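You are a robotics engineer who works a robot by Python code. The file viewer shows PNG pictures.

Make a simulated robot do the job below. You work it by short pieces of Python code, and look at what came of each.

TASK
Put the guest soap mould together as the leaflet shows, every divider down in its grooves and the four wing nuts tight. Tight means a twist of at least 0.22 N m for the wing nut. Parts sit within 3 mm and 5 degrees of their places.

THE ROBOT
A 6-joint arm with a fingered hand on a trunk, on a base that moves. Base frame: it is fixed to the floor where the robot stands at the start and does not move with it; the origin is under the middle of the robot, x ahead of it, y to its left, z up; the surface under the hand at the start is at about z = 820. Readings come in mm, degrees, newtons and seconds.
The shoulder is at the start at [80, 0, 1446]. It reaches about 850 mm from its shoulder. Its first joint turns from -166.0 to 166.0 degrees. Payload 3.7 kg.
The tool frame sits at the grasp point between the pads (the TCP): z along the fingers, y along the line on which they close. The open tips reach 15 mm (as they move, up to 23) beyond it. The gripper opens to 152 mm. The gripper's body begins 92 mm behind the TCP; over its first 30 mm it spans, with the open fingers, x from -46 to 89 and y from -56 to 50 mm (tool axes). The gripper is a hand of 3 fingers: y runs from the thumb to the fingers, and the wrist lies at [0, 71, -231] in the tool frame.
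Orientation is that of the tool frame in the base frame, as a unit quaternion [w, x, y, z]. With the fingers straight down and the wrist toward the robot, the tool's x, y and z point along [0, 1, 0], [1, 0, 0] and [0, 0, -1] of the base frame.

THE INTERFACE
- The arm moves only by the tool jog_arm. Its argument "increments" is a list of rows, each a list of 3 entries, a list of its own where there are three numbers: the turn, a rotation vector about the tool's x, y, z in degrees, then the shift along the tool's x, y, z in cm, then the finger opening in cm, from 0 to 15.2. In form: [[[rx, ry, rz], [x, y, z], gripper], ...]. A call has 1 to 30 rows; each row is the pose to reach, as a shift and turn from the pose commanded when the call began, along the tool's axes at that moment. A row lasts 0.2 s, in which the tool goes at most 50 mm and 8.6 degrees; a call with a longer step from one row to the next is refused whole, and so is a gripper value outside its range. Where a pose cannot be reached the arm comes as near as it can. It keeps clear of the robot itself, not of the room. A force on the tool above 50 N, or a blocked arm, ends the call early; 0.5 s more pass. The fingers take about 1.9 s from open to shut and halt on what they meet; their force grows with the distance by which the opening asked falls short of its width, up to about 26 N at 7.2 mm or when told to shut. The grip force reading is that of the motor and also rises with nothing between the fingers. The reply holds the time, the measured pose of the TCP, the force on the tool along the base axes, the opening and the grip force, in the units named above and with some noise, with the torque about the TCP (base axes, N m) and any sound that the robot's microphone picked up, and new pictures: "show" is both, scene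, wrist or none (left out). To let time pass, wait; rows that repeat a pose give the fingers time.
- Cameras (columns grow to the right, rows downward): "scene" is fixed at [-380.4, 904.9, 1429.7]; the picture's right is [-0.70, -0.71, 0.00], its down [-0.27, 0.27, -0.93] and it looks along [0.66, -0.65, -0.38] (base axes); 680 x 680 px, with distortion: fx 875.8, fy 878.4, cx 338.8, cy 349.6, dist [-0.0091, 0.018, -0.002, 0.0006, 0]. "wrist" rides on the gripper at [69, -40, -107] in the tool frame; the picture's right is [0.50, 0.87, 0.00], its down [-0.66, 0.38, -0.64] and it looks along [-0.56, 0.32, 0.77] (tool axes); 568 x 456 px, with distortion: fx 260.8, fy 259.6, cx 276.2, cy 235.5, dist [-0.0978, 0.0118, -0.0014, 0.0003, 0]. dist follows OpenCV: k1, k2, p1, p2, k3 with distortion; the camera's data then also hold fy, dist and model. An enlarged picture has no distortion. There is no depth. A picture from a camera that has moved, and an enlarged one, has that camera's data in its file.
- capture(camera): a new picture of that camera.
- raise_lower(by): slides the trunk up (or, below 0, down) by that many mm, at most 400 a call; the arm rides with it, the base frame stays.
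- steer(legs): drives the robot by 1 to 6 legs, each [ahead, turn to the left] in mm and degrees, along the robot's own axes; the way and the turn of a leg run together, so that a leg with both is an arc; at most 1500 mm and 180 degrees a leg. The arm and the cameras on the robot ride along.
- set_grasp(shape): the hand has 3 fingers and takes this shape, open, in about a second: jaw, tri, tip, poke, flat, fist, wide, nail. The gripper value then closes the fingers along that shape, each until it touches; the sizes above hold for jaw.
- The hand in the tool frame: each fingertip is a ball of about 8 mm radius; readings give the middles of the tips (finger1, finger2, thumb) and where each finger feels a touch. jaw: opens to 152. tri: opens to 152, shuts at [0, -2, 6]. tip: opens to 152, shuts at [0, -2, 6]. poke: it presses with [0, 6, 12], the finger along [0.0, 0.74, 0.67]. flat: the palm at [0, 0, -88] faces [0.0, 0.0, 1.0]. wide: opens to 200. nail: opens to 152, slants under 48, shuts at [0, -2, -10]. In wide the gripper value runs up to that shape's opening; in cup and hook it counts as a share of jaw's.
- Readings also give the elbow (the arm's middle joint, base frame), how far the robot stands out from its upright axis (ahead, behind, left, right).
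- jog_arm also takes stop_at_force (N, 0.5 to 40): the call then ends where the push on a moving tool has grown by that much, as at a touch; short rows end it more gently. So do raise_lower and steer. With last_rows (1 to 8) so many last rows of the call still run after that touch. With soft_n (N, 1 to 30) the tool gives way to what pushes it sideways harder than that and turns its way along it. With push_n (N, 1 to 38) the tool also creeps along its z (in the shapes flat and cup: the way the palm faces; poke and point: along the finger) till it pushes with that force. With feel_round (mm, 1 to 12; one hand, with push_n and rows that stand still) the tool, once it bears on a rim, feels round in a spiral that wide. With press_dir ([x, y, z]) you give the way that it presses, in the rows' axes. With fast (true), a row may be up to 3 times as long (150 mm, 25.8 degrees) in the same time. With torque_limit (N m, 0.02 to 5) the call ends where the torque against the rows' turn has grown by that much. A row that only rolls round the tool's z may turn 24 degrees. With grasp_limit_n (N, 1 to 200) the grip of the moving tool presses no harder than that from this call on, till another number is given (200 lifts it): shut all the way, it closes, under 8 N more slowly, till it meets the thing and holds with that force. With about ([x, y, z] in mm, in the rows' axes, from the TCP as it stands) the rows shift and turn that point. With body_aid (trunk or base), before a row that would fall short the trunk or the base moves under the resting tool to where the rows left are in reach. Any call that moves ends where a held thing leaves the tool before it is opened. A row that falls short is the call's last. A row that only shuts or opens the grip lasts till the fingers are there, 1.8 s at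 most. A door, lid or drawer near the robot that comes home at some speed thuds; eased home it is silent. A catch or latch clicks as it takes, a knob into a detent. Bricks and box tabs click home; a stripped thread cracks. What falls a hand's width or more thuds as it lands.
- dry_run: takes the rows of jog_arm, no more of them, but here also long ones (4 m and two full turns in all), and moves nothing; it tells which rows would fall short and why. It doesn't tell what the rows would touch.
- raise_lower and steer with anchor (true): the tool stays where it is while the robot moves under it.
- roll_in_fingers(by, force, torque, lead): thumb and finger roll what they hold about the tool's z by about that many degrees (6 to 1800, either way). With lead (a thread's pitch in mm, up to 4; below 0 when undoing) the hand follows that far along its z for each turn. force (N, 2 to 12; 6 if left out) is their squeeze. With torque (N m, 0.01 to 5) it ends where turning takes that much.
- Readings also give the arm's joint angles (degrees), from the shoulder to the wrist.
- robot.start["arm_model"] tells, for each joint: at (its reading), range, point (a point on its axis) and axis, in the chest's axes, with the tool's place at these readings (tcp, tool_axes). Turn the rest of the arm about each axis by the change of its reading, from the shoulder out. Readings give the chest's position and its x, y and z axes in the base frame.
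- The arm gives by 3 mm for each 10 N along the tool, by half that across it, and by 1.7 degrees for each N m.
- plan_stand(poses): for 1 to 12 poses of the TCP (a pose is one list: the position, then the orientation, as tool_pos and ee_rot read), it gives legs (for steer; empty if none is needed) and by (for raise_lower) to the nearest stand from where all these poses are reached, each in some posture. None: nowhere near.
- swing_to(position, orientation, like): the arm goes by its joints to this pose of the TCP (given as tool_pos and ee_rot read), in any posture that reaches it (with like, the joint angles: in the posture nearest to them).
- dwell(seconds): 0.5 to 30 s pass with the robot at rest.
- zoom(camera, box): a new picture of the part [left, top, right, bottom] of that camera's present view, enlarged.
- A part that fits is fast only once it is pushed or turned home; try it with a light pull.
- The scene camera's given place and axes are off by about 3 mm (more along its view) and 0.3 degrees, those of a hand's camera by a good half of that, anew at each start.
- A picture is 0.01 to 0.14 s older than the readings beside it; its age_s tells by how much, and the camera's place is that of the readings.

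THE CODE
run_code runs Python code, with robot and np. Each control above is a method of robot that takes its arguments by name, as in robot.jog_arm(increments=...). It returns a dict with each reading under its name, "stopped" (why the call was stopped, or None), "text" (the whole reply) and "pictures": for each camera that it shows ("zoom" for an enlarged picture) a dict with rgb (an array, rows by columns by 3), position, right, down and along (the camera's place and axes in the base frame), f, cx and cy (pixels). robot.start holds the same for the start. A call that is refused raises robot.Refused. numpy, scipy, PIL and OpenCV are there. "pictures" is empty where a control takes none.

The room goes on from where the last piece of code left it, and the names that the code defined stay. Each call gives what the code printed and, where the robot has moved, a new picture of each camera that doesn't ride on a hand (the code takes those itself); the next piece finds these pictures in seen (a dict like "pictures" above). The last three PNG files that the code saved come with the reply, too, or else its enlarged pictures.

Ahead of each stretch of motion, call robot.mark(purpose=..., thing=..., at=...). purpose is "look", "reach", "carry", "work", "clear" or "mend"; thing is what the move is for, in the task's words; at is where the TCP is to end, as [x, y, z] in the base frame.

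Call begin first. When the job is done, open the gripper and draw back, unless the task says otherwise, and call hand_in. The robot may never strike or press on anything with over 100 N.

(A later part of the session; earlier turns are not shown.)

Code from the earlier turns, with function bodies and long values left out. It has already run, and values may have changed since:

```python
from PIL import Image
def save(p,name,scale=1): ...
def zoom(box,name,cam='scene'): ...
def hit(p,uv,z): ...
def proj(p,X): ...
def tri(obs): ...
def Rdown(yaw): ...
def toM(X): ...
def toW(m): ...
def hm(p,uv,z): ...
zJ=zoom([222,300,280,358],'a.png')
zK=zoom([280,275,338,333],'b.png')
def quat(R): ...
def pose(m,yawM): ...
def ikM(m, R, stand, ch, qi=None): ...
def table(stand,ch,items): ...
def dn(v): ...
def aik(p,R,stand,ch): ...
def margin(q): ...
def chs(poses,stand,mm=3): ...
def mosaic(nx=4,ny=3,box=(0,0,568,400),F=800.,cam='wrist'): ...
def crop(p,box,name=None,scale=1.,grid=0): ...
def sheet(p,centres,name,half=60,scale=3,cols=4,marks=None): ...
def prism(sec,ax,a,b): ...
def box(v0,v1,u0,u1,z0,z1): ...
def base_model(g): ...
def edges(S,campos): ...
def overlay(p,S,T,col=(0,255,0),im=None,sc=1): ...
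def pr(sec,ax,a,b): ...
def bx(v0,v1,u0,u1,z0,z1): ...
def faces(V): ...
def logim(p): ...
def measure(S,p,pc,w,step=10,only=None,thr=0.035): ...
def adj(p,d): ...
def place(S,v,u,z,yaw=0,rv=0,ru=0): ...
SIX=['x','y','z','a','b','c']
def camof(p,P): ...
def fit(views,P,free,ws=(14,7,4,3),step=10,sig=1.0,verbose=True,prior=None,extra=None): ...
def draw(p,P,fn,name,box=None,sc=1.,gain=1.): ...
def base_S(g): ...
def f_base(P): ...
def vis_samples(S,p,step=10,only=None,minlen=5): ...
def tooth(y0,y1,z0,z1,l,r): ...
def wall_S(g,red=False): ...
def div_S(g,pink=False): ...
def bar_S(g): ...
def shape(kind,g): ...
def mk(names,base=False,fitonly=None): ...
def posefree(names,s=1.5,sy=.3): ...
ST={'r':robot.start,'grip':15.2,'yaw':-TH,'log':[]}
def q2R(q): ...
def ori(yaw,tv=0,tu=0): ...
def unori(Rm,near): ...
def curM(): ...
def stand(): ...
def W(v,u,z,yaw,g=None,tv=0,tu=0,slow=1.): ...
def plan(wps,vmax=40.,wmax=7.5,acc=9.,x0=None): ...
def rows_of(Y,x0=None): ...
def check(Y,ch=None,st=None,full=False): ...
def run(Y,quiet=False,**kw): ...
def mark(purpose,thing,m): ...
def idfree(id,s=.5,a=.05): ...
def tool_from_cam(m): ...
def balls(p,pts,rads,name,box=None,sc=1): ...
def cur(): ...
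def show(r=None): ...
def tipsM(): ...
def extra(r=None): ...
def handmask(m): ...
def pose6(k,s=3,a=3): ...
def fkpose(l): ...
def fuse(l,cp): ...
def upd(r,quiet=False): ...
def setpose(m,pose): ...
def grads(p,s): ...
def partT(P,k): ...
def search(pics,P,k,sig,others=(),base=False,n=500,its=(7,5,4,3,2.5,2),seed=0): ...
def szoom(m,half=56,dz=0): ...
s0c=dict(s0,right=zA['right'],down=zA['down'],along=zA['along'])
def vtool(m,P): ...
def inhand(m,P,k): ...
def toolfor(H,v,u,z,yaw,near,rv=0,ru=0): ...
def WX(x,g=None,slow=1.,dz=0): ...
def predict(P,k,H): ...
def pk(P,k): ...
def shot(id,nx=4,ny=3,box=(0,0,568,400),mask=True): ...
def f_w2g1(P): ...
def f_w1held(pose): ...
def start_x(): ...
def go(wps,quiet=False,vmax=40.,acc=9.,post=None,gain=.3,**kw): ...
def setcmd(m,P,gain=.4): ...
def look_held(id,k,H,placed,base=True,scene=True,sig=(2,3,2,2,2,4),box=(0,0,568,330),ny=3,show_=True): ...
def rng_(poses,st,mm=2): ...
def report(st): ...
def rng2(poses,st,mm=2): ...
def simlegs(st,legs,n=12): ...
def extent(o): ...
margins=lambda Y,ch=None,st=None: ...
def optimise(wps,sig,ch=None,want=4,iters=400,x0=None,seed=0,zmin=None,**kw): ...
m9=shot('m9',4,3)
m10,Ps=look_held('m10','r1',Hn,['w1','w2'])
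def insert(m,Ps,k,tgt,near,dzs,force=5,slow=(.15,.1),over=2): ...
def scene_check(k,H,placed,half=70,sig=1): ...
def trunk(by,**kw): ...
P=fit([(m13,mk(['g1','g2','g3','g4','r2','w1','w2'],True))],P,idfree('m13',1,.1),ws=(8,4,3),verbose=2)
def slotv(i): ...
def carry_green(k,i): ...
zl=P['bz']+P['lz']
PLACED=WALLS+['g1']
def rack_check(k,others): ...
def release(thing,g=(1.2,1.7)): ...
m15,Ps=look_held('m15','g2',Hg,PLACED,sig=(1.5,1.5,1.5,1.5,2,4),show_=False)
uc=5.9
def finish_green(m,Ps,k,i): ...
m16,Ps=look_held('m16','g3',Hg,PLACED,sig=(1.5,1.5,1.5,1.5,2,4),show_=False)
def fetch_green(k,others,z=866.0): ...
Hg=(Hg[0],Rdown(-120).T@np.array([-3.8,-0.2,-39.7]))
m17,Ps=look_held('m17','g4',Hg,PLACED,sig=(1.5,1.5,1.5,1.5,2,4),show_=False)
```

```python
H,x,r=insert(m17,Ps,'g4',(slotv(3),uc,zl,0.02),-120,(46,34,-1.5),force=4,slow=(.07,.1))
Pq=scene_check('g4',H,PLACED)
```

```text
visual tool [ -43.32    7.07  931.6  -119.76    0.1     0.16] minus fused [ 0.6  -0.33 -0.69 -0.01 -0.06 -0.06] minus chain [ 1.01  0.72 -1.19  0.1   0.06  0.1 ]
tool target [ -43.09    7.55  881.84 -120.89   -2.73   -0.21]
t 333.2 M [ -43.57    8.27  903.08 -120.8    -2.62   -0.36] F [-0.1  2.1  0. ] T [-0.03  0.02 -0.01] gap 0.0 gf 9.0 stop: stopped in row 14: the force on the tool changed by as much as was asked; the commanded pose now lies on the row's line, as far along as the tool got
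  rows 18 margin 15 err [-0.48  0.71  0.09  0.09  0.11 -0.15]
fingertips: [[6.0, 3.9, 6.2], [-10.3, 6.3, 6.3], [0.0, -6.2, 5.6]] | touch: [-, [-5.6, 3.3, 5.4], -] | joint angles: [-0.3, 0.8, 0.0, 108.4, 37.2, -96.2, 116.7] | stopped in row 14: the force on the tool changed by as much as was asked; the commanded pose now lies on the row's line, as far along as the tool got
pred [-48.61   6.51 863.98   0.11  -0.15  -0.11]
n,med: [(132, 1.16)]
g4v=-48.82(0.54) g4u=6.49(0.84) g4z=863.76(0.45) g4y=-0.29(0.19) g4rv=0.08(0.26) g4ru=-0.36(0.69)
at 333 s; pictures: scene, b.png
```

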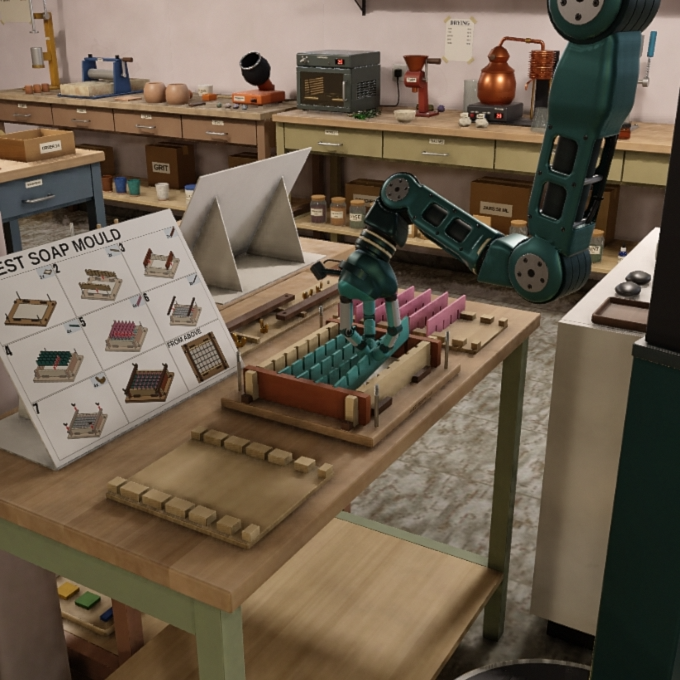

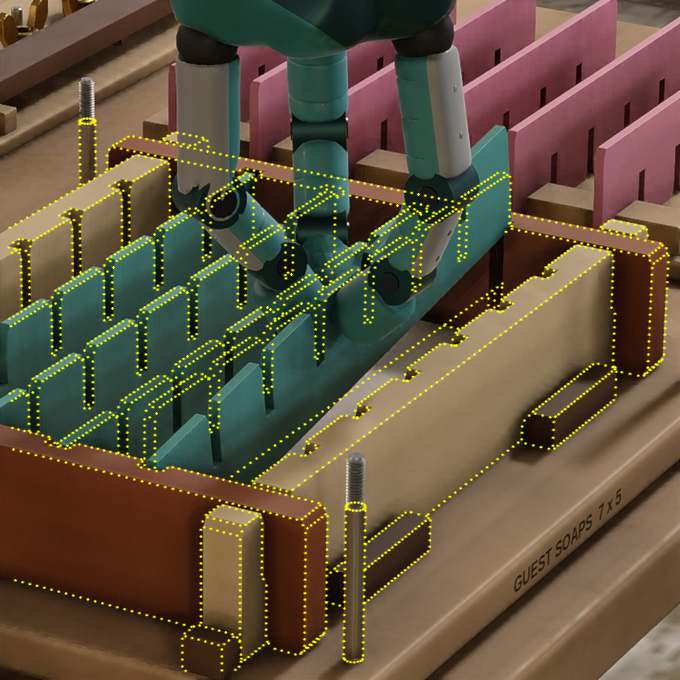

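```python
m18=shot('m18',4,2,(0,60,568,330));Pt=predict(P,'g4',H);Pt['g4rv']=-9
fb=mk(PLACED+['g4'],True,PLACED);fw=mk(PLACED+['g4'],2,['g4'])
Pt=fit([(m18,fb)],Pt,idfree('m18',.8,.1),ws=(8,4,3),verbose=2)
za=szoom([-48,0,880],70);zb2=szoom([-48,-115,885],20)
Ps=search([m18,za],Pt,'g4',[1.5,3,2,1.5,2,3],others=PLACED,base=True,n=300,its=(7,5,4,3,2))
Ps=fit([(m18,fw),(za,fw)],Ps,pose6('g4',3,4),ws=(5,3))
draw(m18,Ps,fw,'a.png',(100,300,2100,1200),.7,1.2);draw(zb2,Ps,fw,'b.png');draw(za,Ps,fw,'c.png')
```

```text
n,med: [(1389, 0.87)]
m18_x=0.25(0.13) m18_y=-0.68(0.11) m18_z=0.14(0.07) m18_a=-0.08(0.05) m18_b=-0.14(0.03) m18_c=-0.08(0.02)
n,med: [(86, 0.39), (228, 0.52)]
g4v=-48.48(0.14) g4u=2.14(0.16) g4z=863.94(0.09) g4y=-0.16(0.07) g4rv=-8.71(0.07) g4ru=-0.09(0.26)
at 333 s; pictures: a.png, b.png, c.png
```

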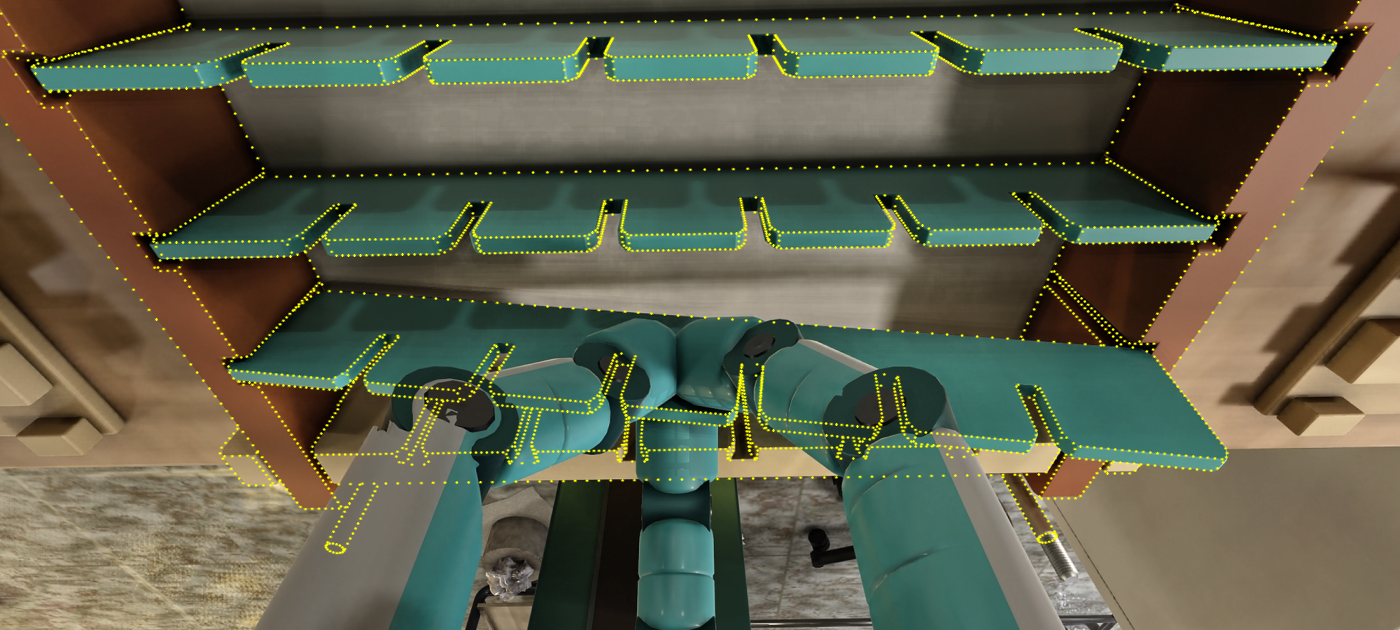

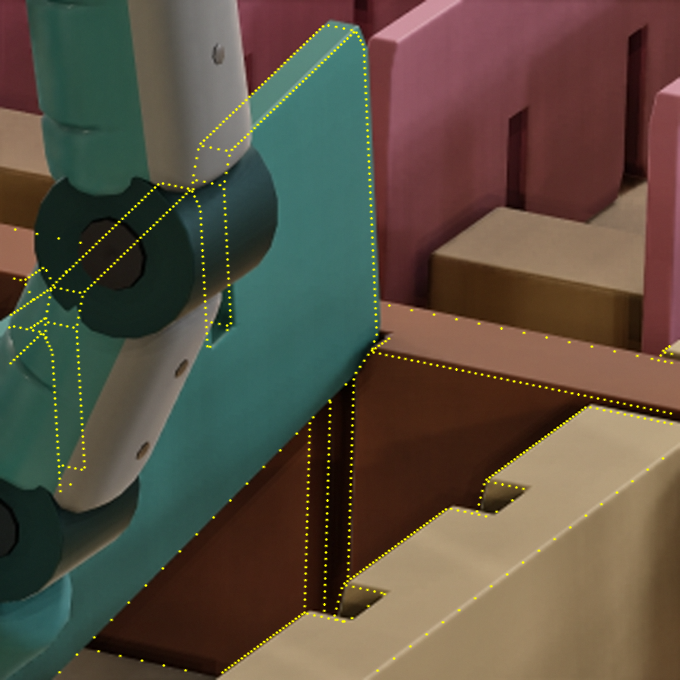

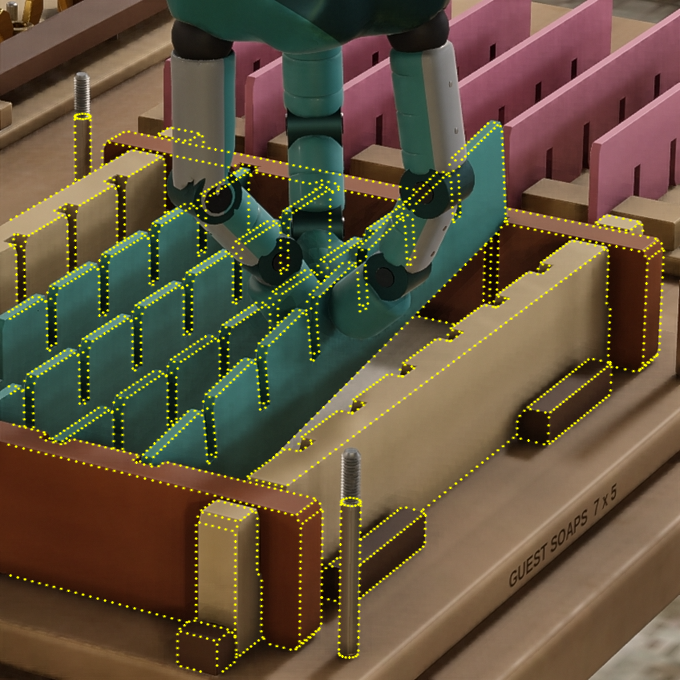

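```python
H=inhand(m18,Ps,'g4');setcmd(m18,Ps,.5)
x=toolfor(H,slotv(3),6.0,887.5,0.02,-120);print(x)
mark('mend','green divider',x)
r=go([WX(x,slow=.08)],grasp_limit_n=18);extra()
m19,Ps=look_held('m19','g4',H,PLACED,sig=(1,1.5,1.5,1,3,3),show_=False,box=(0,60,568,330),ny=2)
draw(m19,Ps,mk(PLACED+['g4'],2),'a.png',(100,300,2100,1200),.6,1.1)
```

```text
visual tool [ -43.3     8.34  902.63 -120.83   -2.69   -0.2 ] minus fused [ 0.27  0.08 -0.45 -0.03 -0.07  0.16] minus chain [-0.21  0.79 -0.36  0.06  0.04  0.01]
[ -42.99    6.29  926.68 -120.44   -2.79    8.49]
t 336.6 M [ -42.86    5.03  927.3  -120.42   -2.72    8.65] F [ 0.4 -0.2 -0.3] T [0.01 0.02 0.  ] gap 0.8 gf 17.5 stop: None
  rows 15 margin 13 err [ 0.12 -1.27  0.62  0.01  0.07  0.16]
fingertips: [[5.5, 3.1, 4.7], [-10.0, 5.1, 5.6], [-0.5, -6.3, 5.4]] | touch: [-, [-5.7, 2.8, 4.7], -] | joint angles: [6.6, 3.2, 0.0, 108.3, 47.8, -102.3, 117.3]
n,med: [(1308, 0.93)]
m19_x=0.59(0.18) m19_y=-0.01(0.14) m19_z=0.52(0.10) m19_a=-0.00(0.05) m19_b=-0.03(0.04) m19_c=-0.03(0.03)
n,med: [(90, 0.35), (240, 0.58)]
g4v=-48.65(0.13) g4u=5.76(0.16) g4z=888.04(0.11) g4y=0.39(0.06) g4rv=2.71(0.07) g4ru=0.64(0.26)
pred [-48.03   4.84 888.11   0.02   0.16  -0.07] seen [-48.65   5.76 888.04   0.39   2.71   0.64]
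at 337 s; pictures: scene, a.png
```

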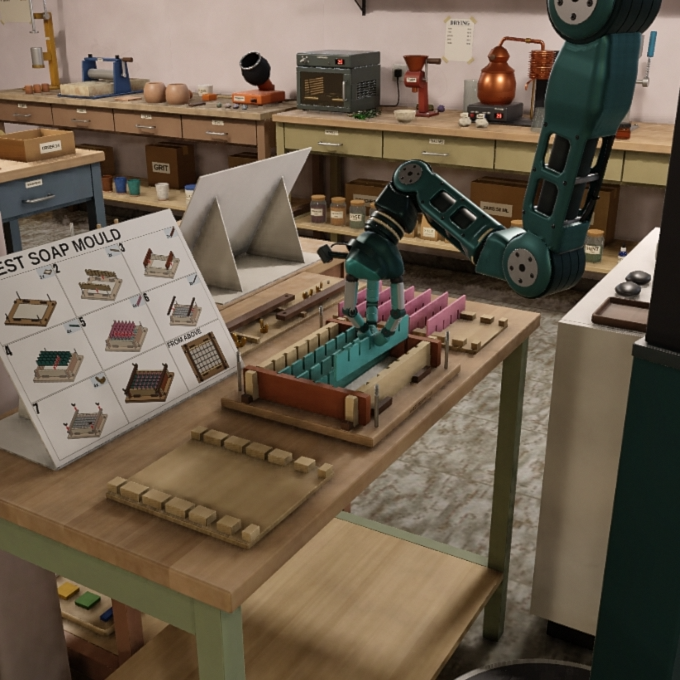

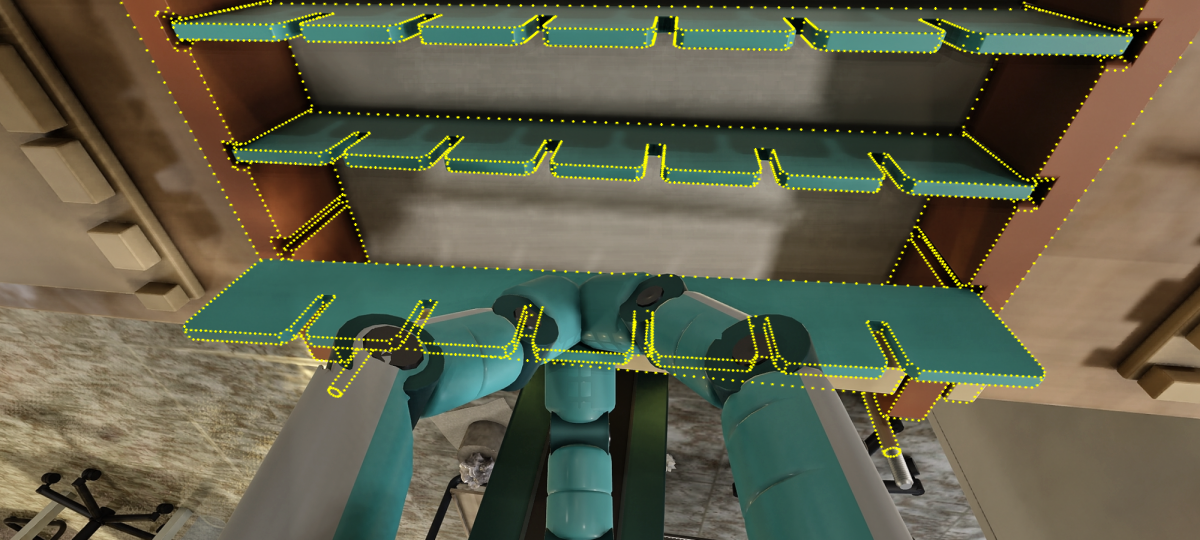

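```python
pc=camof(m19,Ps);Rk,tk=partT(Ps,'g4');cn=tk+Rk@np.array([0,-120,0]);print(toM(cn))
pl=adj(ST['cam'],[P['W'+k] for k in SIX]);c=proj(pl,cn)[0];print(c)
zz=zoom([int(c[0])-30,int(c[1])-24,int(c[0])+30,int(c[1])+24],'a.png','wrist')
zb2=szoom(toM(cn),14);save(zb2,'b.png')
```

```text
[ -47.89 -114.11  882.37]
[469.92 200.81]
at 337 s; pictures: a.png, b.png
```

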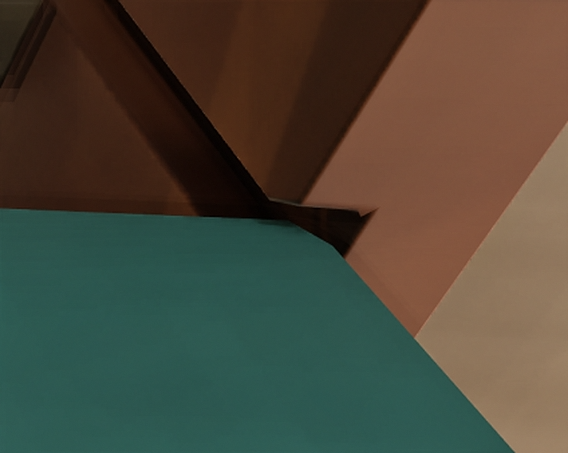

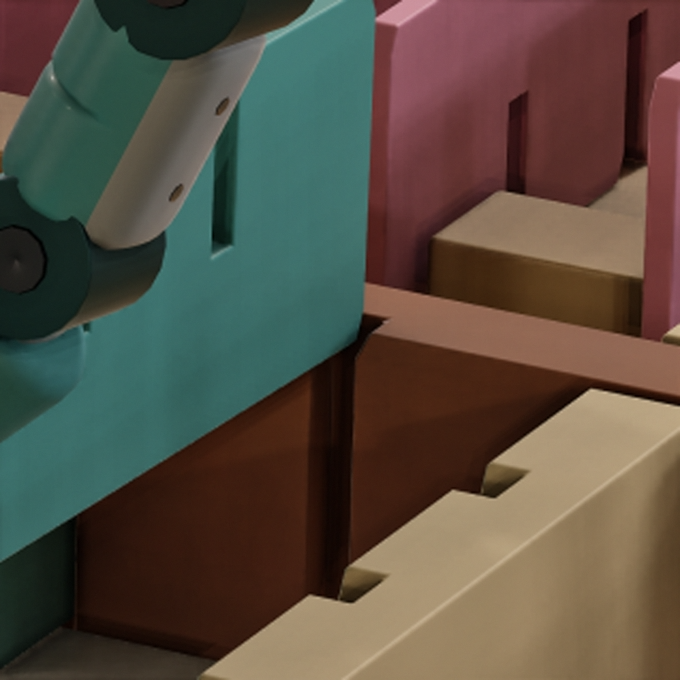

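```python
H=inhand(m19,Ps,'g4');setcmd(m19,Ps,.7)
x=toolfor(H,slotv(3)-.1,6.0,880,0.0,-120,rv=.7);print(x)
x0=start_x();xa=x.copy();xa[2]=x0[2]-1
r=go([WX(xa,slow=.04),WX(x,slow=.05)],stop_at_force=4);extra()
def scene_find(k,H,placed,sig=(.7,1,.7,.5,3,1.5),half=70,name='b.png'):
    Pt=predict(P,k,H);za=szoom(pk(Pt,k)[:3]+[0,0,20],half);fw=mk(list(placed)+[k],2,[k])
    Pq=search([za],Pt,k,sig,others=placed,base=True,n=250,its=(6,4,3,2))
    Pq=fit([(za,fw)],Pq,pose6(k,.7,1),ws=(4,3),verbose=False);print('pred',pk(Pt,k),'seen',pk(Pq,k));draw(za,Pq,mk([k],False),name);return Pq
Pq=scene_find('g4',H,PLACED)
```

```text
visual tool [ -43.22    4.57  926.86 -120.42   -2.72    8.69] minus fused [-0.36 -0.46 -0.45  0.01 -0.    0.04] minus chain [-0.27 -1.34 -0.01  0.02  0.05  0.15]
[ -43.32    6.14  918.89 -120.8    -2.02    6.7 ]
t 339.3 M [ -43.61    6.49  919.91 -120.95   -2.07    6.58] F [ 0.6 -0.7 -0.3] T [-0.   -0.01 -0.02] gap 0.8 gf 18.4 stop: None
  rows 11 margin 13 err [-0.29  0.35  1.02 -0.15 -0.05 -0.12]
fingertips: [[5.5, 3.1, 4.7], [-10.0, 5.1, 5.6], [-0.5, -6.3, 5.4]] | touch: [-, [-5.7, 3.8, 4.8], -] | joint angles: [5.1, 1.9, 0.0, 108.8, 45.3, -100.0, 116.7]
pred [-48.65   6.28 881.02  -0.14   0.57   0.07] seen [-48.48   5.7  880.61  -0.07   0.66   0.08]
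at 339 s; pictures: scene, b.png
```

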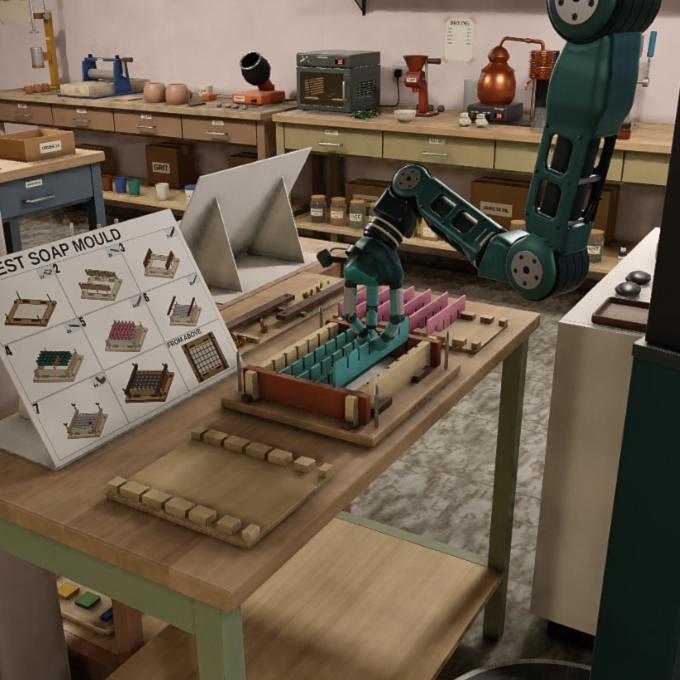

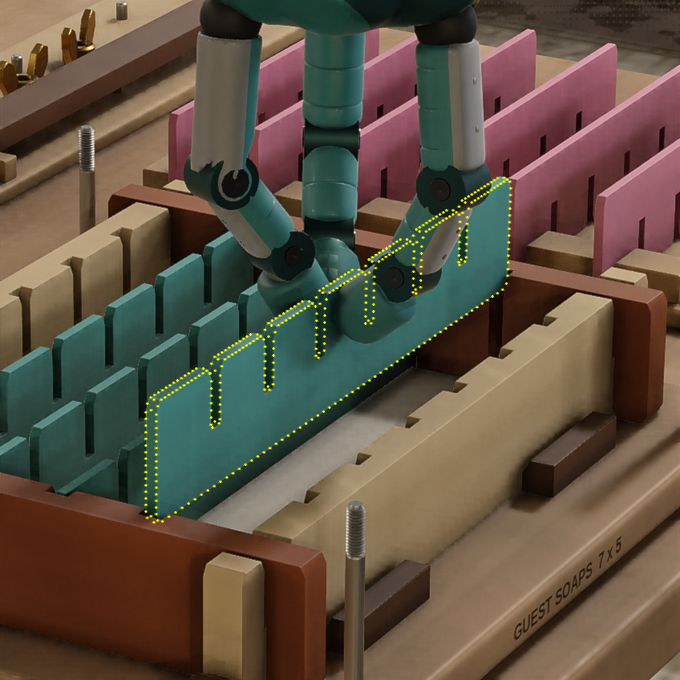

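```python
x=start_x();x[2]-=8
r=go([WX(x,slow=.07)],stop_at_force=4)
Pq=scene_find('g4',H,PLACED)
if abs(Pq['g4rv'])<1.5:
    x=toolfor(H,slotv(3),6.0,zl,0.0,-120,rv=.3)
    r=go([WX(x,dz=-1.5,slow=.1)],stop_at_force=4);extra()
    Pq=scene_find('g4',H,PLACED)
```

```text
t 340.2 M [ -43.82    5.5   910.91 -121.     -2.03    6.56] F [ 0.1  0.2 -1.1] T [ 0.01 -0.03  0.02] gap 0.8 gf 17.3 stop: None
  rows 3 margin 16 err [-0.41 -0.74 -0.29 -0.16  0.01 -0.1 ]
pred [-48.83   5.28 872.02  -0.2    0.55   0.03] seen [-49.18   6.15 872.78  -0.04   0.72  -0.37]
t 342.7 M [ -42.96    5.43  882.3  -121.03   -2.06    6.57] F [0.4 0.4 0.7] T [-0.02 -0.01  0.01] gap 0.8 gf 17.8 stop: stopped in row 8: the force on the tool changed by as much as was asked; the commanded pose now lies on the row's line, as far along as the tool got
  rows 8 margin 17 err [ 0.28 -0.96  0.08 -0.22 -0.04  0.25]
fingertips: [[5.5, 3.1, 4.7], [-10.0, 5.1, 5.6], [-0.5, -6.3, 5.4]] | touch: [-, [-5.6, 3.6, 4.7], -] | joint angles: [5.3, 1.1, 0.0, 101.5, 44.6, -94.3, 110.9] | stopped in row 8: the force on the tool changed by as much as was asked; the commanded pose now lies on the row's line, as far along as the tool got
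pred [-48.     5.21 843.41  -0.23   0.56   0.06] seen [-48.1    6.93 843.75   0.41   0.47  -1.13]
at 343 s; pictures: scene, b.png
```

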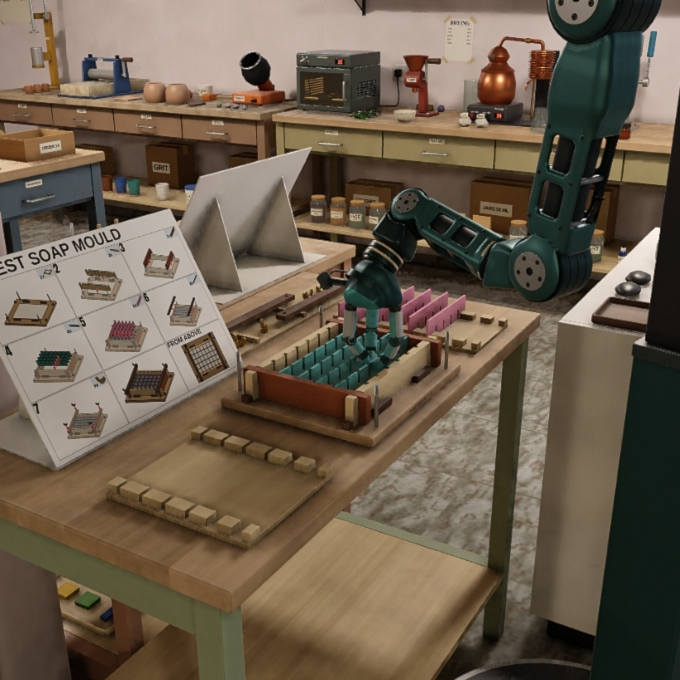

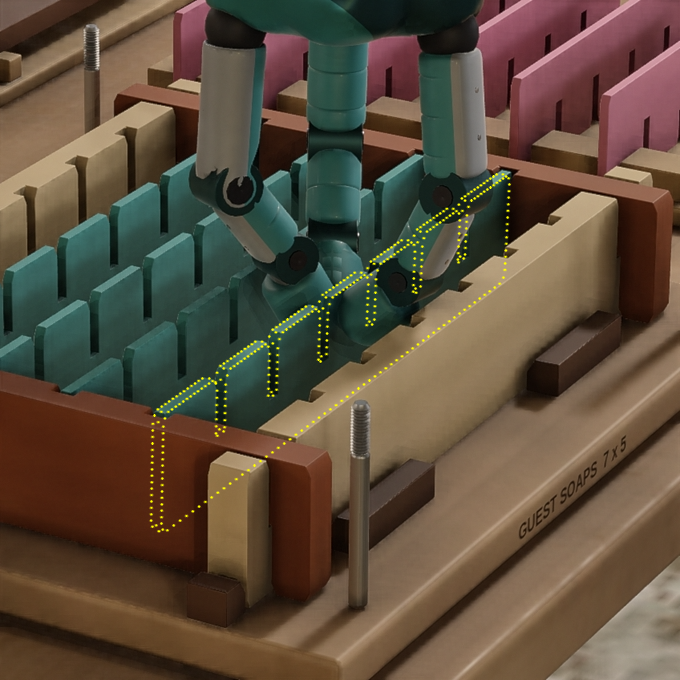

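```python
P.update(g4v=slotv(3),g4u=uc,g4z=zl,g4y=.02,g4ru=0,g4rv=0);PLACED.append('g4')
zt1=szoom([285,-350,835],30);save(zt1,'a.png')
print(proj(camof(m10,P),toW([260,-130,835])),proj(camof(m9,P),toW([290,-360,835])))
crop(m10,(0,880,1100,1350),'b.png',1.2);crop(m9,(1650,950,2200,1400),'c.png',1.6);
```

```text
[[ 734.61 1115.86]] [[1870.12 1212.4 ]]
at 343 s; pictures: a.png, b.png, c.png
```

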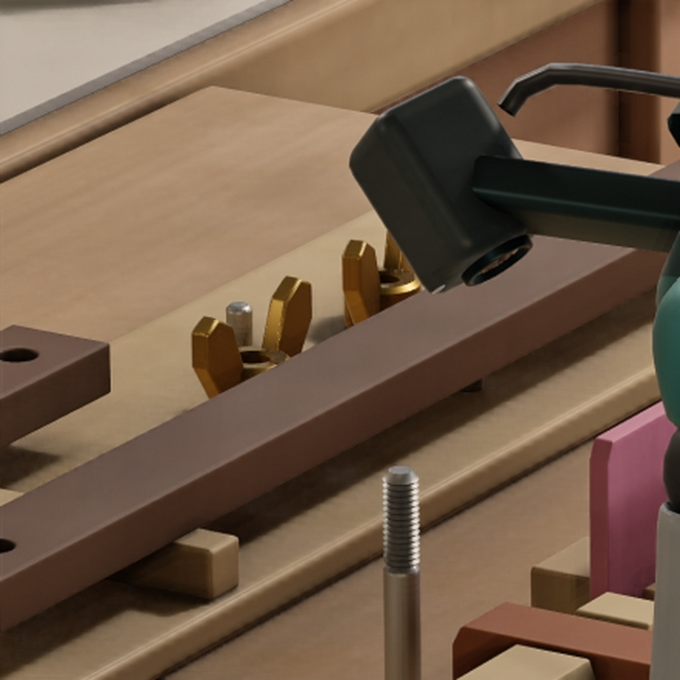

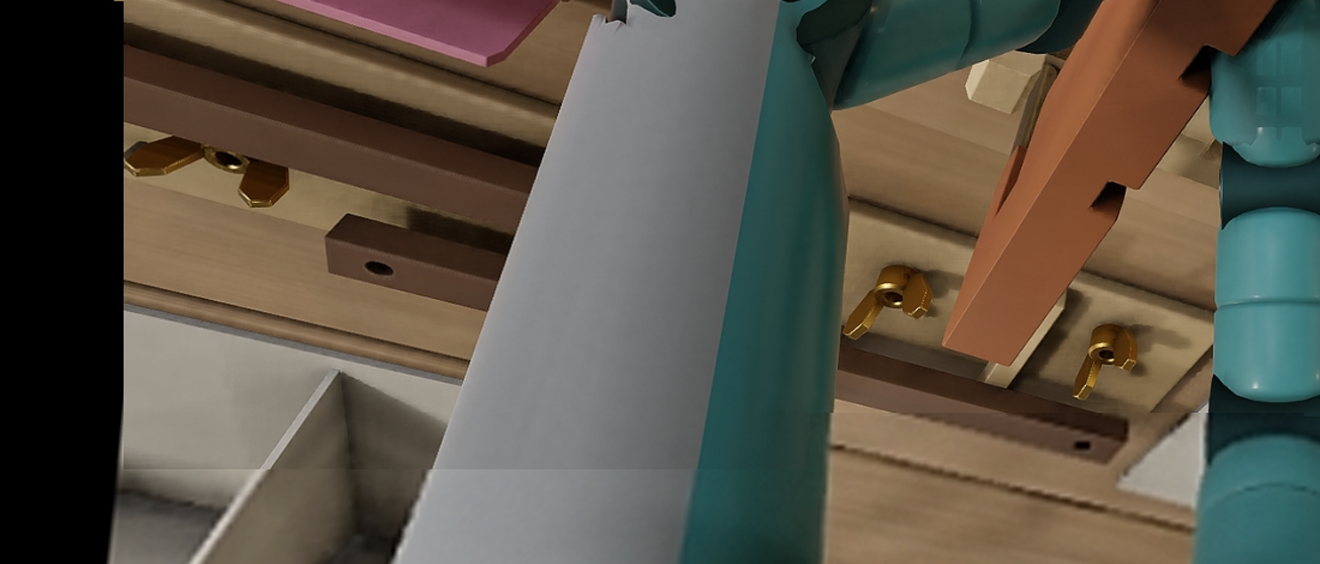

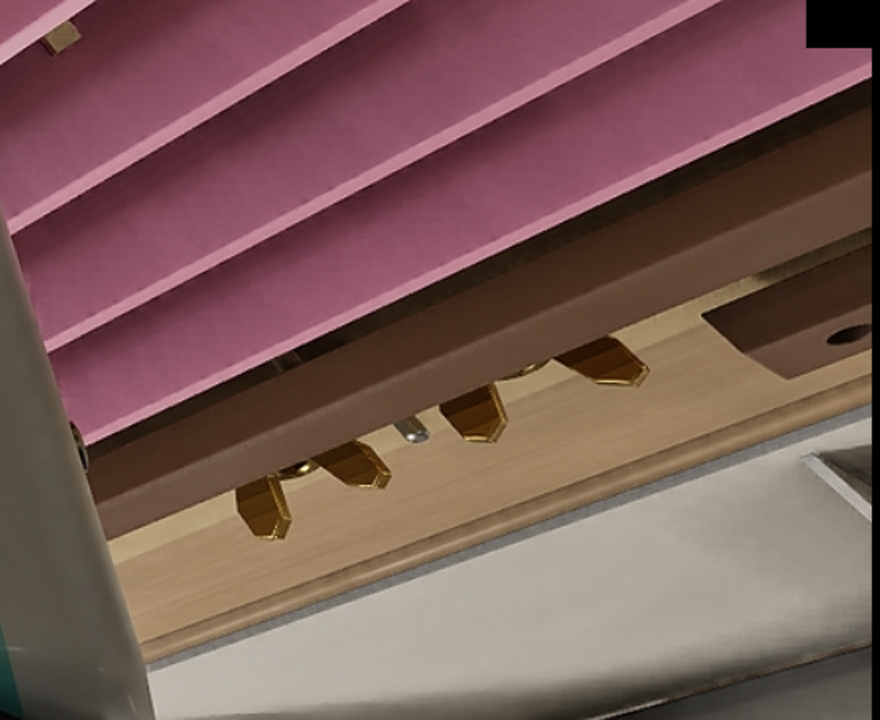

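```python
cS=lambda z:camof(z,P)
c10=camof(m10,P);c9=camof(m9,P)
a10=lambda q:np.array(q)/1.2+(0,880);a9=lambda q:np.array(q)/1.6+(1650,950)
NP={}
for n,obs in {'n1':[(cS(zJ),(200,484)),(c10,a10((1107,354)))],'n2':[(cS(zJ),(483,322)),(c10,a10((893,297)))],'n3':[(cS(zK),(328,246)),(c10,a10((227,158)))],'n4':[(cS(zK),(470,165)),(c9,a9((296,466)))],
  'B2hole':[(cS(zK),(77,244)),(c10,a10((379,268))),(c9,a9((850,335)))]}.items():
    X,e=tri(obs);NP[n]=toM(X);print(n,toM(X),e)
zt=NP['B2hole'][2]
print('B2 left hole',toM(hit(c10,a10((1082,445)),toW([0,0,zt])[2])),'B1 left hole',toM(hit(cS(zK),(52,444),zt)))
print('leaflet',[toM(hit(cS(s0c|{'cam':'S'}),q,822)) for q in [(55,470),(245,369)]])
for st in [(-418,-190,-10),(-418,-175,-15),(-418,-205,0)]:
    print(st,end=' ')
    for n,ps in {'n4':[[*NP['n4'][:2],840,-180],[*NP['n4'][:2],900,-180]],'n4b':[[*NP['n4'][:2],840,-150]],'n3':[[*NP['n3'][:2],840,-150]],'n1':[[*NP['n1'][:2],840,-150]],'B2':[[311,-165,846,180]],'B2-':[[311,-165,846,-180]],'B2r':[[311,-165,846,-120]],'B1':[[258,-325,846,-180]],
      'p1':[[-32,-326,866,-180],[-32,-326,935,-180]],'p6':[[158,-326,866,-180],[158,-326,935,-180]],'pp+':[[3,88,890,-90],[3,88,945,-90]],'pp-':[[3,-82,890,-90],[3,-82,945,-90]],'pp+r':[[3,88,890,-150],[3,88,945,-150]],'B-':[[3,-118,895,-90],[3,-118,940,-90]]}.items(): 
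        ok=[c for c in range(950,1480,5) if min(margin(aik(x[:3],ori(*x[3:]),st,c)) for x in ps)>3];print(n,(min(ok),max(ok)) if ok else None,end=' ')
    print()
```

```text
n1 [258.01 -42.98 838.45] [0.06, 0.06]
n2 [ 261.54 -124.49  838.16] [0.05, 0.05]
n3 [ 285.88 -321.45  839.84] [0.02, 0.02]
n4 [ 290.44 -376.92  838.9 ] [0.34, 0.34]
B2hole [ 311.75 -278.8   848.14] [0.5, 1.49, 1.13]
B2 left hole [311.45 -30.27 848.14] B1 left hole [ 256.75 -190.3   848.14]
leaflet [array([213.75, 440.82, 822.  ]), array([195.93,  24.1 , 822.  ])]
(-418, -190, -10) n4 (980, 1220) n4b None n3 (950, 1225) n1 (950, 1320) B2 None B2- None B2r None B1 (1135, 1345) p1 (1285, 1475) p6 (1250, 1475) pp+ (1265, 1475) pp- (1375, 1475) pp+r (1395, 1475) B- (1395, 1475) 
(-418, -175, -15) n4 (995, 1205) n4b None n3 (950, 1210) n1 (950, 1320) B2 None B2- None B2r None B1 (1090, 1340) p1 (1285, 1475) p6 (1225, 1475) pp+ (1270, 1475) pp- (1380, 1475) pp+r (1435, 1475) B- (1400, 1475) 
(-418, -205, 0) n4 (975, 1230) n4b (1035, 1105) n3 (950, 1230) n1 (950, 1320) B2 None B2- None B2r None B1 (1140, 1350) p1 (1285, 1475) p6 (1255, 1475) pp+ (1265, 1475) pp- (1375, 1475) pp+r (1390, 1475) B- (1395, 1475)
at 343 s; pictures: none, as the robot has not moved
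```

```python
def rr(ps,st,mm=3):
    ok=[c for c in range(950,1480,5) if min(margin(aik(x[:3],ori(*x[3:]),st,c)) for x in ps)>mm];return (min(ok),max(ok)) if ok else None
for st in [(-416,-190,-10),(-416,-150,-15),(-416,-120,-15),(-416,-90,-20),(-416,-60,0)]:
    print(st,'shoulder',round(st[0]+80*np.cos(np.radians(st[2]))),round(st[1]+80*np.sin(np.radians(st[2]))))
    for tu in (-20,-12,0,12,20):
        x=[303,-154.5,848,180,0,tu];q=aik(x[:3],ori(*x[3:]),st,1180);print('   tu',tu,rr([x],st,2),None if q is None else q.round(0))
    print('   rot',[(tv,rr([[318,-154.5,848,-120,tv,0]],st,2)) for tv in (0,4,8)],[(tu,rr([[318,-154.5,848,-120,0,tu]],st,2)) for tu in (-10,-15)],'n4',[(y,rr([[290.4,-377,842,y,0,0]],st,2)) for y in (-180,-165)])
```

```text
(-416, -190, -10) shoulder -337 -204
   tu -20 (1190, 1225) [ -23.   63.   37.  -26.  -64. -171.]
   tu -12 (1225, 1250) [ -20.   61.   43.  -17.  -66. -173.]
   tu 0 None [ -15.   59.   48.   -3.  -67. -175.]
   tu 12 None [ -10.   58.   49.   10.  -67. -176.]
   tu 20 None [  -7.   58.   47.   19.  -65. -177.]
   rot [(0, None), (4, (1035, 1115)), (8, (950, 1215))] [(-10, None), (-15, None)] n4 [(-180, (950, 1235)), (-165, (950, 1200))]
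(-416, -150, -15) shoulder -339 -171
   tu -20 (1225, 1240) [ -24.   61.   41.  -24.  -65. -175.]
   tu -12 None [ -21.   60.   45.  -15.  -66. -177.]
   tu 0 None [ -17.   59.   48.   -1.  -67. -178.]
   tu 12 None [ -12.   59.   47.   12.  -66. -180.]
   tu 20 (1255, 1255) [ -9.  59.  44.  21. -65. 179.]
   rot [(0, None), (4, None), (8, (950, 1200))] [(-10, None), (-15, None)] n4 [(-180, (965, 1180)), (-165, (1035, 1110))]
(-416, -120, -15) shoulder -339 -141
   tu -20 (1255, 1255) [ -21.   60.   44.  -22.  -65. -179.]
   tu -12 None [-18.  59.  47. -12. -66. 180.]
   tu 0 None [-14.  59.  48.   1. -67. 179.]
   tu 12 (1265, 1265) [ -9.  60.  45.  14. -66. 177.]
   tu 20 (1230, 1240) [ -6.  61.  41.  24. -65. 175.]
   rot [(0, None), (4, None), (8, (960, 1185))] [(-10, None), (-15, None)] n4 [(-180, None), (-165, None)]
(-416, -90, -20) shoulder -341 -117
   tu -20 None [-24.  60.  44. -20. -64. 179.]
   tu -12 None [-21.  59.  46. -11. -66. 178.]
   tu 0 None [-16.  60.  46.   3. -66. 176.]
   tu 12 (1235, 1245) [-12.  61.  42.  16. -65. 174.]
   tu 20 (1195, 1220) [ -9.  63.  36.  26. -63. 172.]
   rot [(0, None), (4, None), (8, (990, 1150))] [(-10, None), (-15, None)] n4 [(-180, None), (-165, None)]
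(-416, -60, 0) shoulder -336 -60
   tu -20 (950, 1120) [  2.  58.  48. -16. -65. 172.]
   tu -12 (950, 1090) [  5.  59.  48.  -7. -66. 171.]
   tu 0 (1185, 1265) [  9.  61.  45.   7. -66. 170.]
   tu 12 (1140, 1225) [ 14.  64.  36.  20. -64. 167.]
   tu 20 (1110, 1180) [ 17.  69.  23.  31. -59. 162.]
   rot [(0, None), (4, None), (8, None)] [(-10, None), (-15, None)] n4 [(-180, None), (-165, None)]
at 343 s; pictures: none, as the robot has not moved
```

```python
from scipy.optimize import minimize
def planlegs(st,goal,inits):
    best=None
    for x0 in inits:
        def cost(x):
            L=x.reshape(-1,2);o=simlegs(st,L,6);ev,eu=extent(o);e=o[-1]-goal
            return np.sqrt(L[:,0]**2+9).sum()+1.5*np.sqrt(L[:,1]**2+4).sum()+2*(e[0]**2+e[1]**2+2*e[2]**2)+3*max(0,ev+147)**2+3*max(0,-478-eu)**2
        s=minimize(cost,np.array(x0,float).ravel(),method='Powell',options=dict(maxiter=60,xtol=1e-2,ftol=1e-5))
        s=minimize(cost,s.x,method='BFGS')
        if best is None or s.fun<best.fun: best=s
    L=best.x.reshape(-1,2).round(1);o=simlegs(st,L);print(L.tolist(),o[-1],extent(o),round(best.fun));return L.tolist(),o
for st in [(-417,-65,-5),(-417,-75,0),(-417,-55,-15)]:
    print(st,[(tu,rr([[303,-154.5,z,180,0,tu] for z in (848,875)],st,2)) for tu in (0,6,12)],'p6',rr([[158,-326,866,-180,0,0]],st),'pp-',rr([[3,-83,z,-90,0,0] for z in (895,935)],st,2),'pp+',rr([[3,88,z,-90,0,0] for z in (895,945)],st,2),'B+',rr([[3,122,z,-90,0,0] for z in (895,935)],st,2))
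st,ch=stand()
legs,o=planlegs(st,np.array([-418,-55,-12.]),[[[-40,-10],[70,-65],[70,75]],[[-60,40],[-20,-80],[120,40]],[[-70,20],[60,-70],[90,50]]])
```

```text
(-417, -65, -5) [(0, (1265, 1265)), (6, (1215, 1250)), (12, (1190, 1230))] p6 (985, 1440) pp- (1445, 1475) pp+ (1345, 1475) B+ (1315, 1475)
(-417, -75, 0) [(0, None), (6, (1225, 1255)), (12, (1200, 1235))] p6 (990, 1445) pp- (1445, 1475) pp+ (1345, 1475) B+ (1310, 1475)
(-417, -55, -15) [(0, None), (6, (1225, 1245)), (12, (1195, 1225))] p6 (985, 1440) pp- (1445, 1475) pp+ (1340, 1475) B+ (1310, 1475)
[[-63.5, -2.3], [49.6, -76.6], [95.6, 80.2]] [-417.59  -54.16  -12.41] (np.float64(-146.94975606774312), np.float64(-372.5519775723041)) 451
at 343 s; pictures: none, as the robot has not moved
```

```python
legs,o=planlegs(st,np.array([-418,-44,-11.]),[legs])
hx=[70,-5,935,-122,0,0];print([round(margin(aik(hx[:3],ori(*hx[3:]),s_,ch))) for s_ in o][::3])
x=release('green divider',g=(1.0,1.2))
r=go([W(x[0]-1,x[1]-2,903,x[3],1.6,tv=-1.5,tu=5,slow=.4),W(0,0,925,-121.5,1.9),W(*hx[:4],2.0)])
m20=shot('m20',4,3,(0,0,568,330));fAll=mk(PLACED,True)
P=fit([(m20,fAll)],P,idfree('m20',.8,.1),ws=(8,4,3),verbose=2)
zs=[szoom([2,110,870],56),szoom([0,-90,870],56),szoom([30,0,870],56)]
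GR=['g1','g2','g3','g4']
P=fit([(p,fAll) for p in [m20]+zs],P,posefree(PLACED,.7,.2)|idfree('m20',.3,.05)|{k+a:s for k in GR for a,s in (('z',.7),('rv',.3))},ws=(4,3))
draw(m20,P,fAll,'a.png',(100,200,2100,1300),.55,1.1)
```

```text
[[-63.9, -2.1], [48.9, -71.2], [85.8, 75.5]] [-417.78  -43.21  -11.51] (np.float64(-145.86707381956347), np.float64(-361.41714937054104)) 425
[22, 23, 25, 26, 28, 30, 32, 35, 39, 36, 33, 30, 26]
t 344.1 M [ -42.76    5.46  883.33 -121.01   -2.06    6.62] F [ 1.5 -0.7  0.3] T [-0.01  0.03 -0.01] gap 12.0 gf 0.1 stop: None
t 346.1 M [  70.2    -2.61  934.15 -121.86   -0.14    0.1 ] F [ 0.8 -0.1 -0.6] T [ 0.01 -0.01 -0.04] gap 18.1 gf 0.2 stop: None
  rows 8 margin 18 err [ 0.2   2.39 -0.85  0.14 -0.14  0.1 ]
n,med: [(1238, 0.74)]
m20_x=-0.21(0.22) m20_y=-0.43(0.14) m20_z=0.65(0.08) m20_a=0.06(0.04) m20_b=0.01(0.05) m20_c=0.01(0.03)
n,med: [(1278, 0.29), (1348, 0.19), (1418, 0.22), (1603, 0.18)]
w1v=-87.47(0.07) w1u=5.19(0.12) w1y=0.05(0.04) w2v=93.09(0.05) w2u=5.58(0.08) w2y=-179.95(0.03) r1v=2.56(0.12) r1u=-119.28(0.13) r1y=90.20(0.10) r2v=2.94(0.12) r2u=129.73(0.08) r2y=-89.89(0.06) g1v=54.06(0.09) g1u=5.33(0.16) g1y=-0.00(0.05) g2v=19.66(0.18) g2u=5.66(0.31) g2y=0.03(0.06) g3v=-14.45(0.08) g3u=6.25(0.14) g3y=0.04(0.05) g4v=-49.03(0.08) g4u=4.80(0.14) g4y=0.03(0.05) g1z=843.27(0.08) g1rv=0.01(0.05) g2z=843.25(0.15) g2rv=-0.01(0.06) g3z=843.24(0.07) g3rv=-0.02(0.05) g4z=843.28(0.08) g4rv=-0.00(0.06)
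at 346 s; pictures: scene, a.png
```

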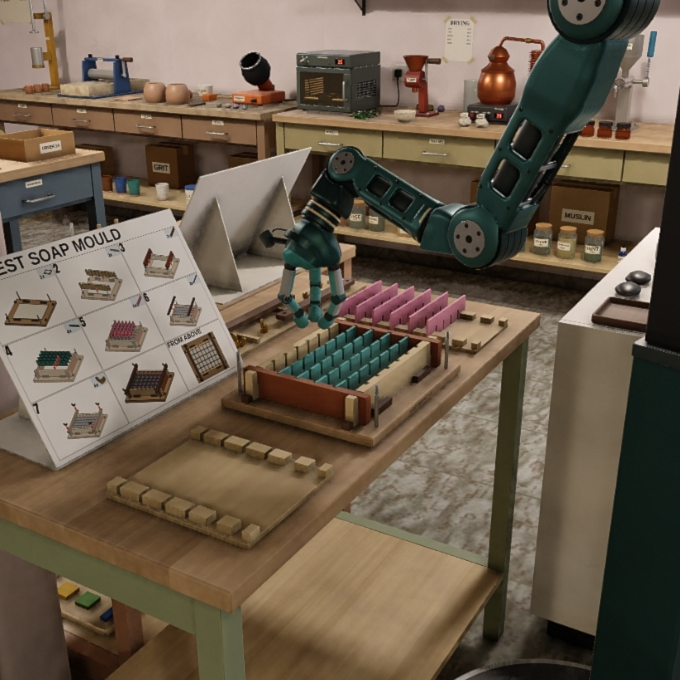

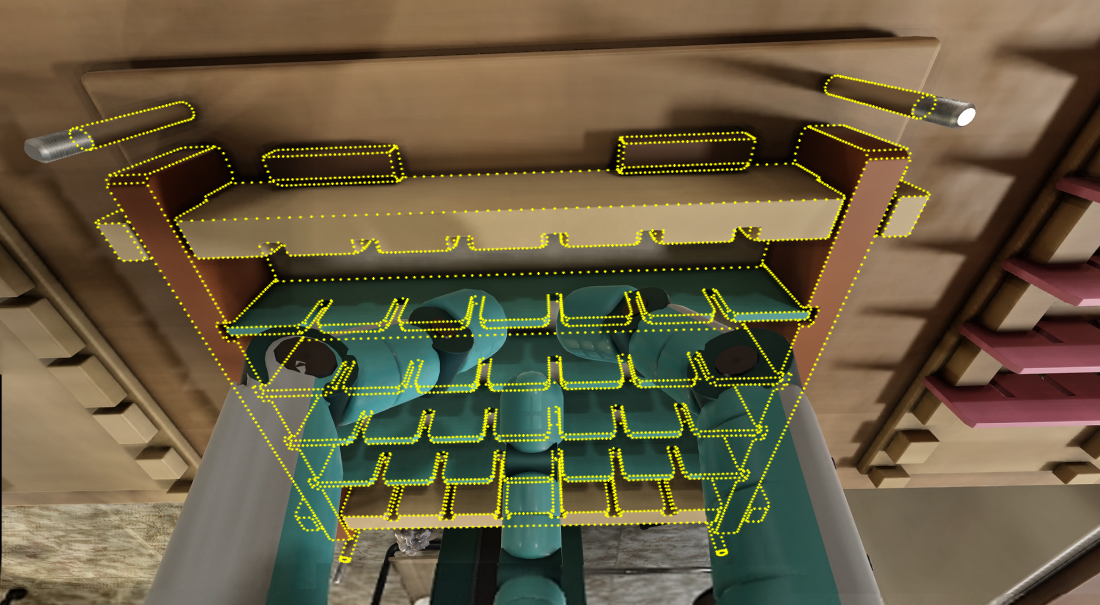

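```python
zl=843.26
mark('reach','pink divider',hx)
r=upd(robot.steer(legs=[[float(a),float(b)] for a,b in legs],anchor=True));print(stand());extra();ST['chain']=curM()
st,ch=stand()
print([(tu,rr([[303,-154.5,z,180,0,tu] for z in (848,875)],st,2)) for tu in (0,6,12)])
for i in range(6):
    uu=5.4+(2.5-i)*34.06+3.6*-1
    print(i,rr([[P[f'p{6-i}v']-3.6,-326,z,-180,0,0] for z in (866,935)],st,3),rr([[3,uu,z,-90,0,0] for z in (895,935)],st,3))
```

```text
t 369.2 M [  71.14    3.96  933.4  -120.73    0.05    0.16] F [ 0.1 -0.7 -0.1] T [-0.03  0.02 -0.01] gap 18.1 gf 0.1 stop: None
((np.float64(-417.4936413041282), np.float64(-46.073684094638615), np.float64(-12.46200221023279)), np.float64(1423.2))
fingertips: [[15.7, 9.0, 7.1], [-14.8, 9.0, 6.1], [0.6, -18.2, 6.3]] | joint angles: [-13.3, 14.3, 0.0, 97.1, 33.4, -88.0, 127.5]
[(0, (1225, 1255)), (6, (1190, 1240)), (12, (1165, 1215))]
0 (1030, 1435) (1345, 1475)
1 (1125, 1475) (1370, 1475)
2 (1180, 1475) (1390, 1475)
3 (1215, 1475) (1415, 1475)
4 (1245, 1475) (1435, 1475)
5 (1270, 1475) (1460, 1475)
at 369 s; pictures: scene
```

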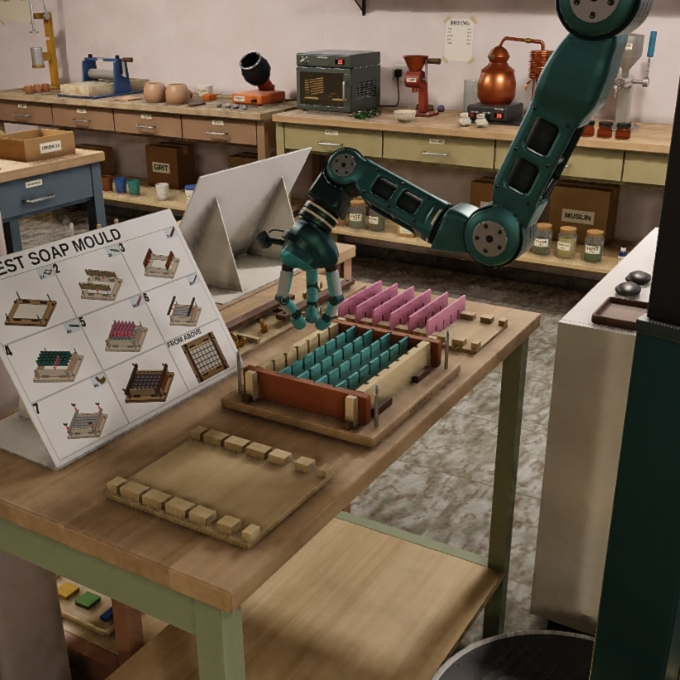

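```python
PK=[f'p{i}' for i in range(1,7)]
v,u=P['p6v']-3.6,P['p6u']
mark('reach','pink divider',[v,u,868])
r=go([W(85,-120,932,-143),W(145,-285,912,-175),W(v,u,889,-179.9,2.0,slow=.6)])
m21=shot('m21',4,3)
P=fit([(m21,mk(PK+PLACED,True))],P,idfree('m21',1.5,.12),ws=(12,6,3),verbose=2)
draw(m21,P,mk(PK),'a.png',(0,0,2200,1500),.55,1.1);setcmd(m21,P,.5)
```

```text
t 372.6 M [ 157.84 -325.37  887.76 -179.99   -0.21   -0.22] F [-0.6 -1.  -0.4] T [ 0.01 -0.01  0.  ] gap 18.1 gf 0.0 stop: None
  rows 14 margin 25 err [-0.18  0.52 -1.24 -0.09 -0.21 -0.22]
n,med: [(931, 0.34)]
m21_x=0.76(0.11) m21_y=-0.79(0.19) m21_z=-0.74(0.10) m21_a=0.11(0.04) m21_b=-0.03(0.03) m21_c=-0.06(0.03)
visual tool [ 157.89 -326.83  887.67 -179.95   -0.11   -0.28] minus fused [ 0.05 -1.45 -0.08  0.03  0.11 -0.06] minus chain [-0.08 -1.09 -0.95 -0.03 -0.04 -0.21]
at 373 s; pictures: scene, a.png
```

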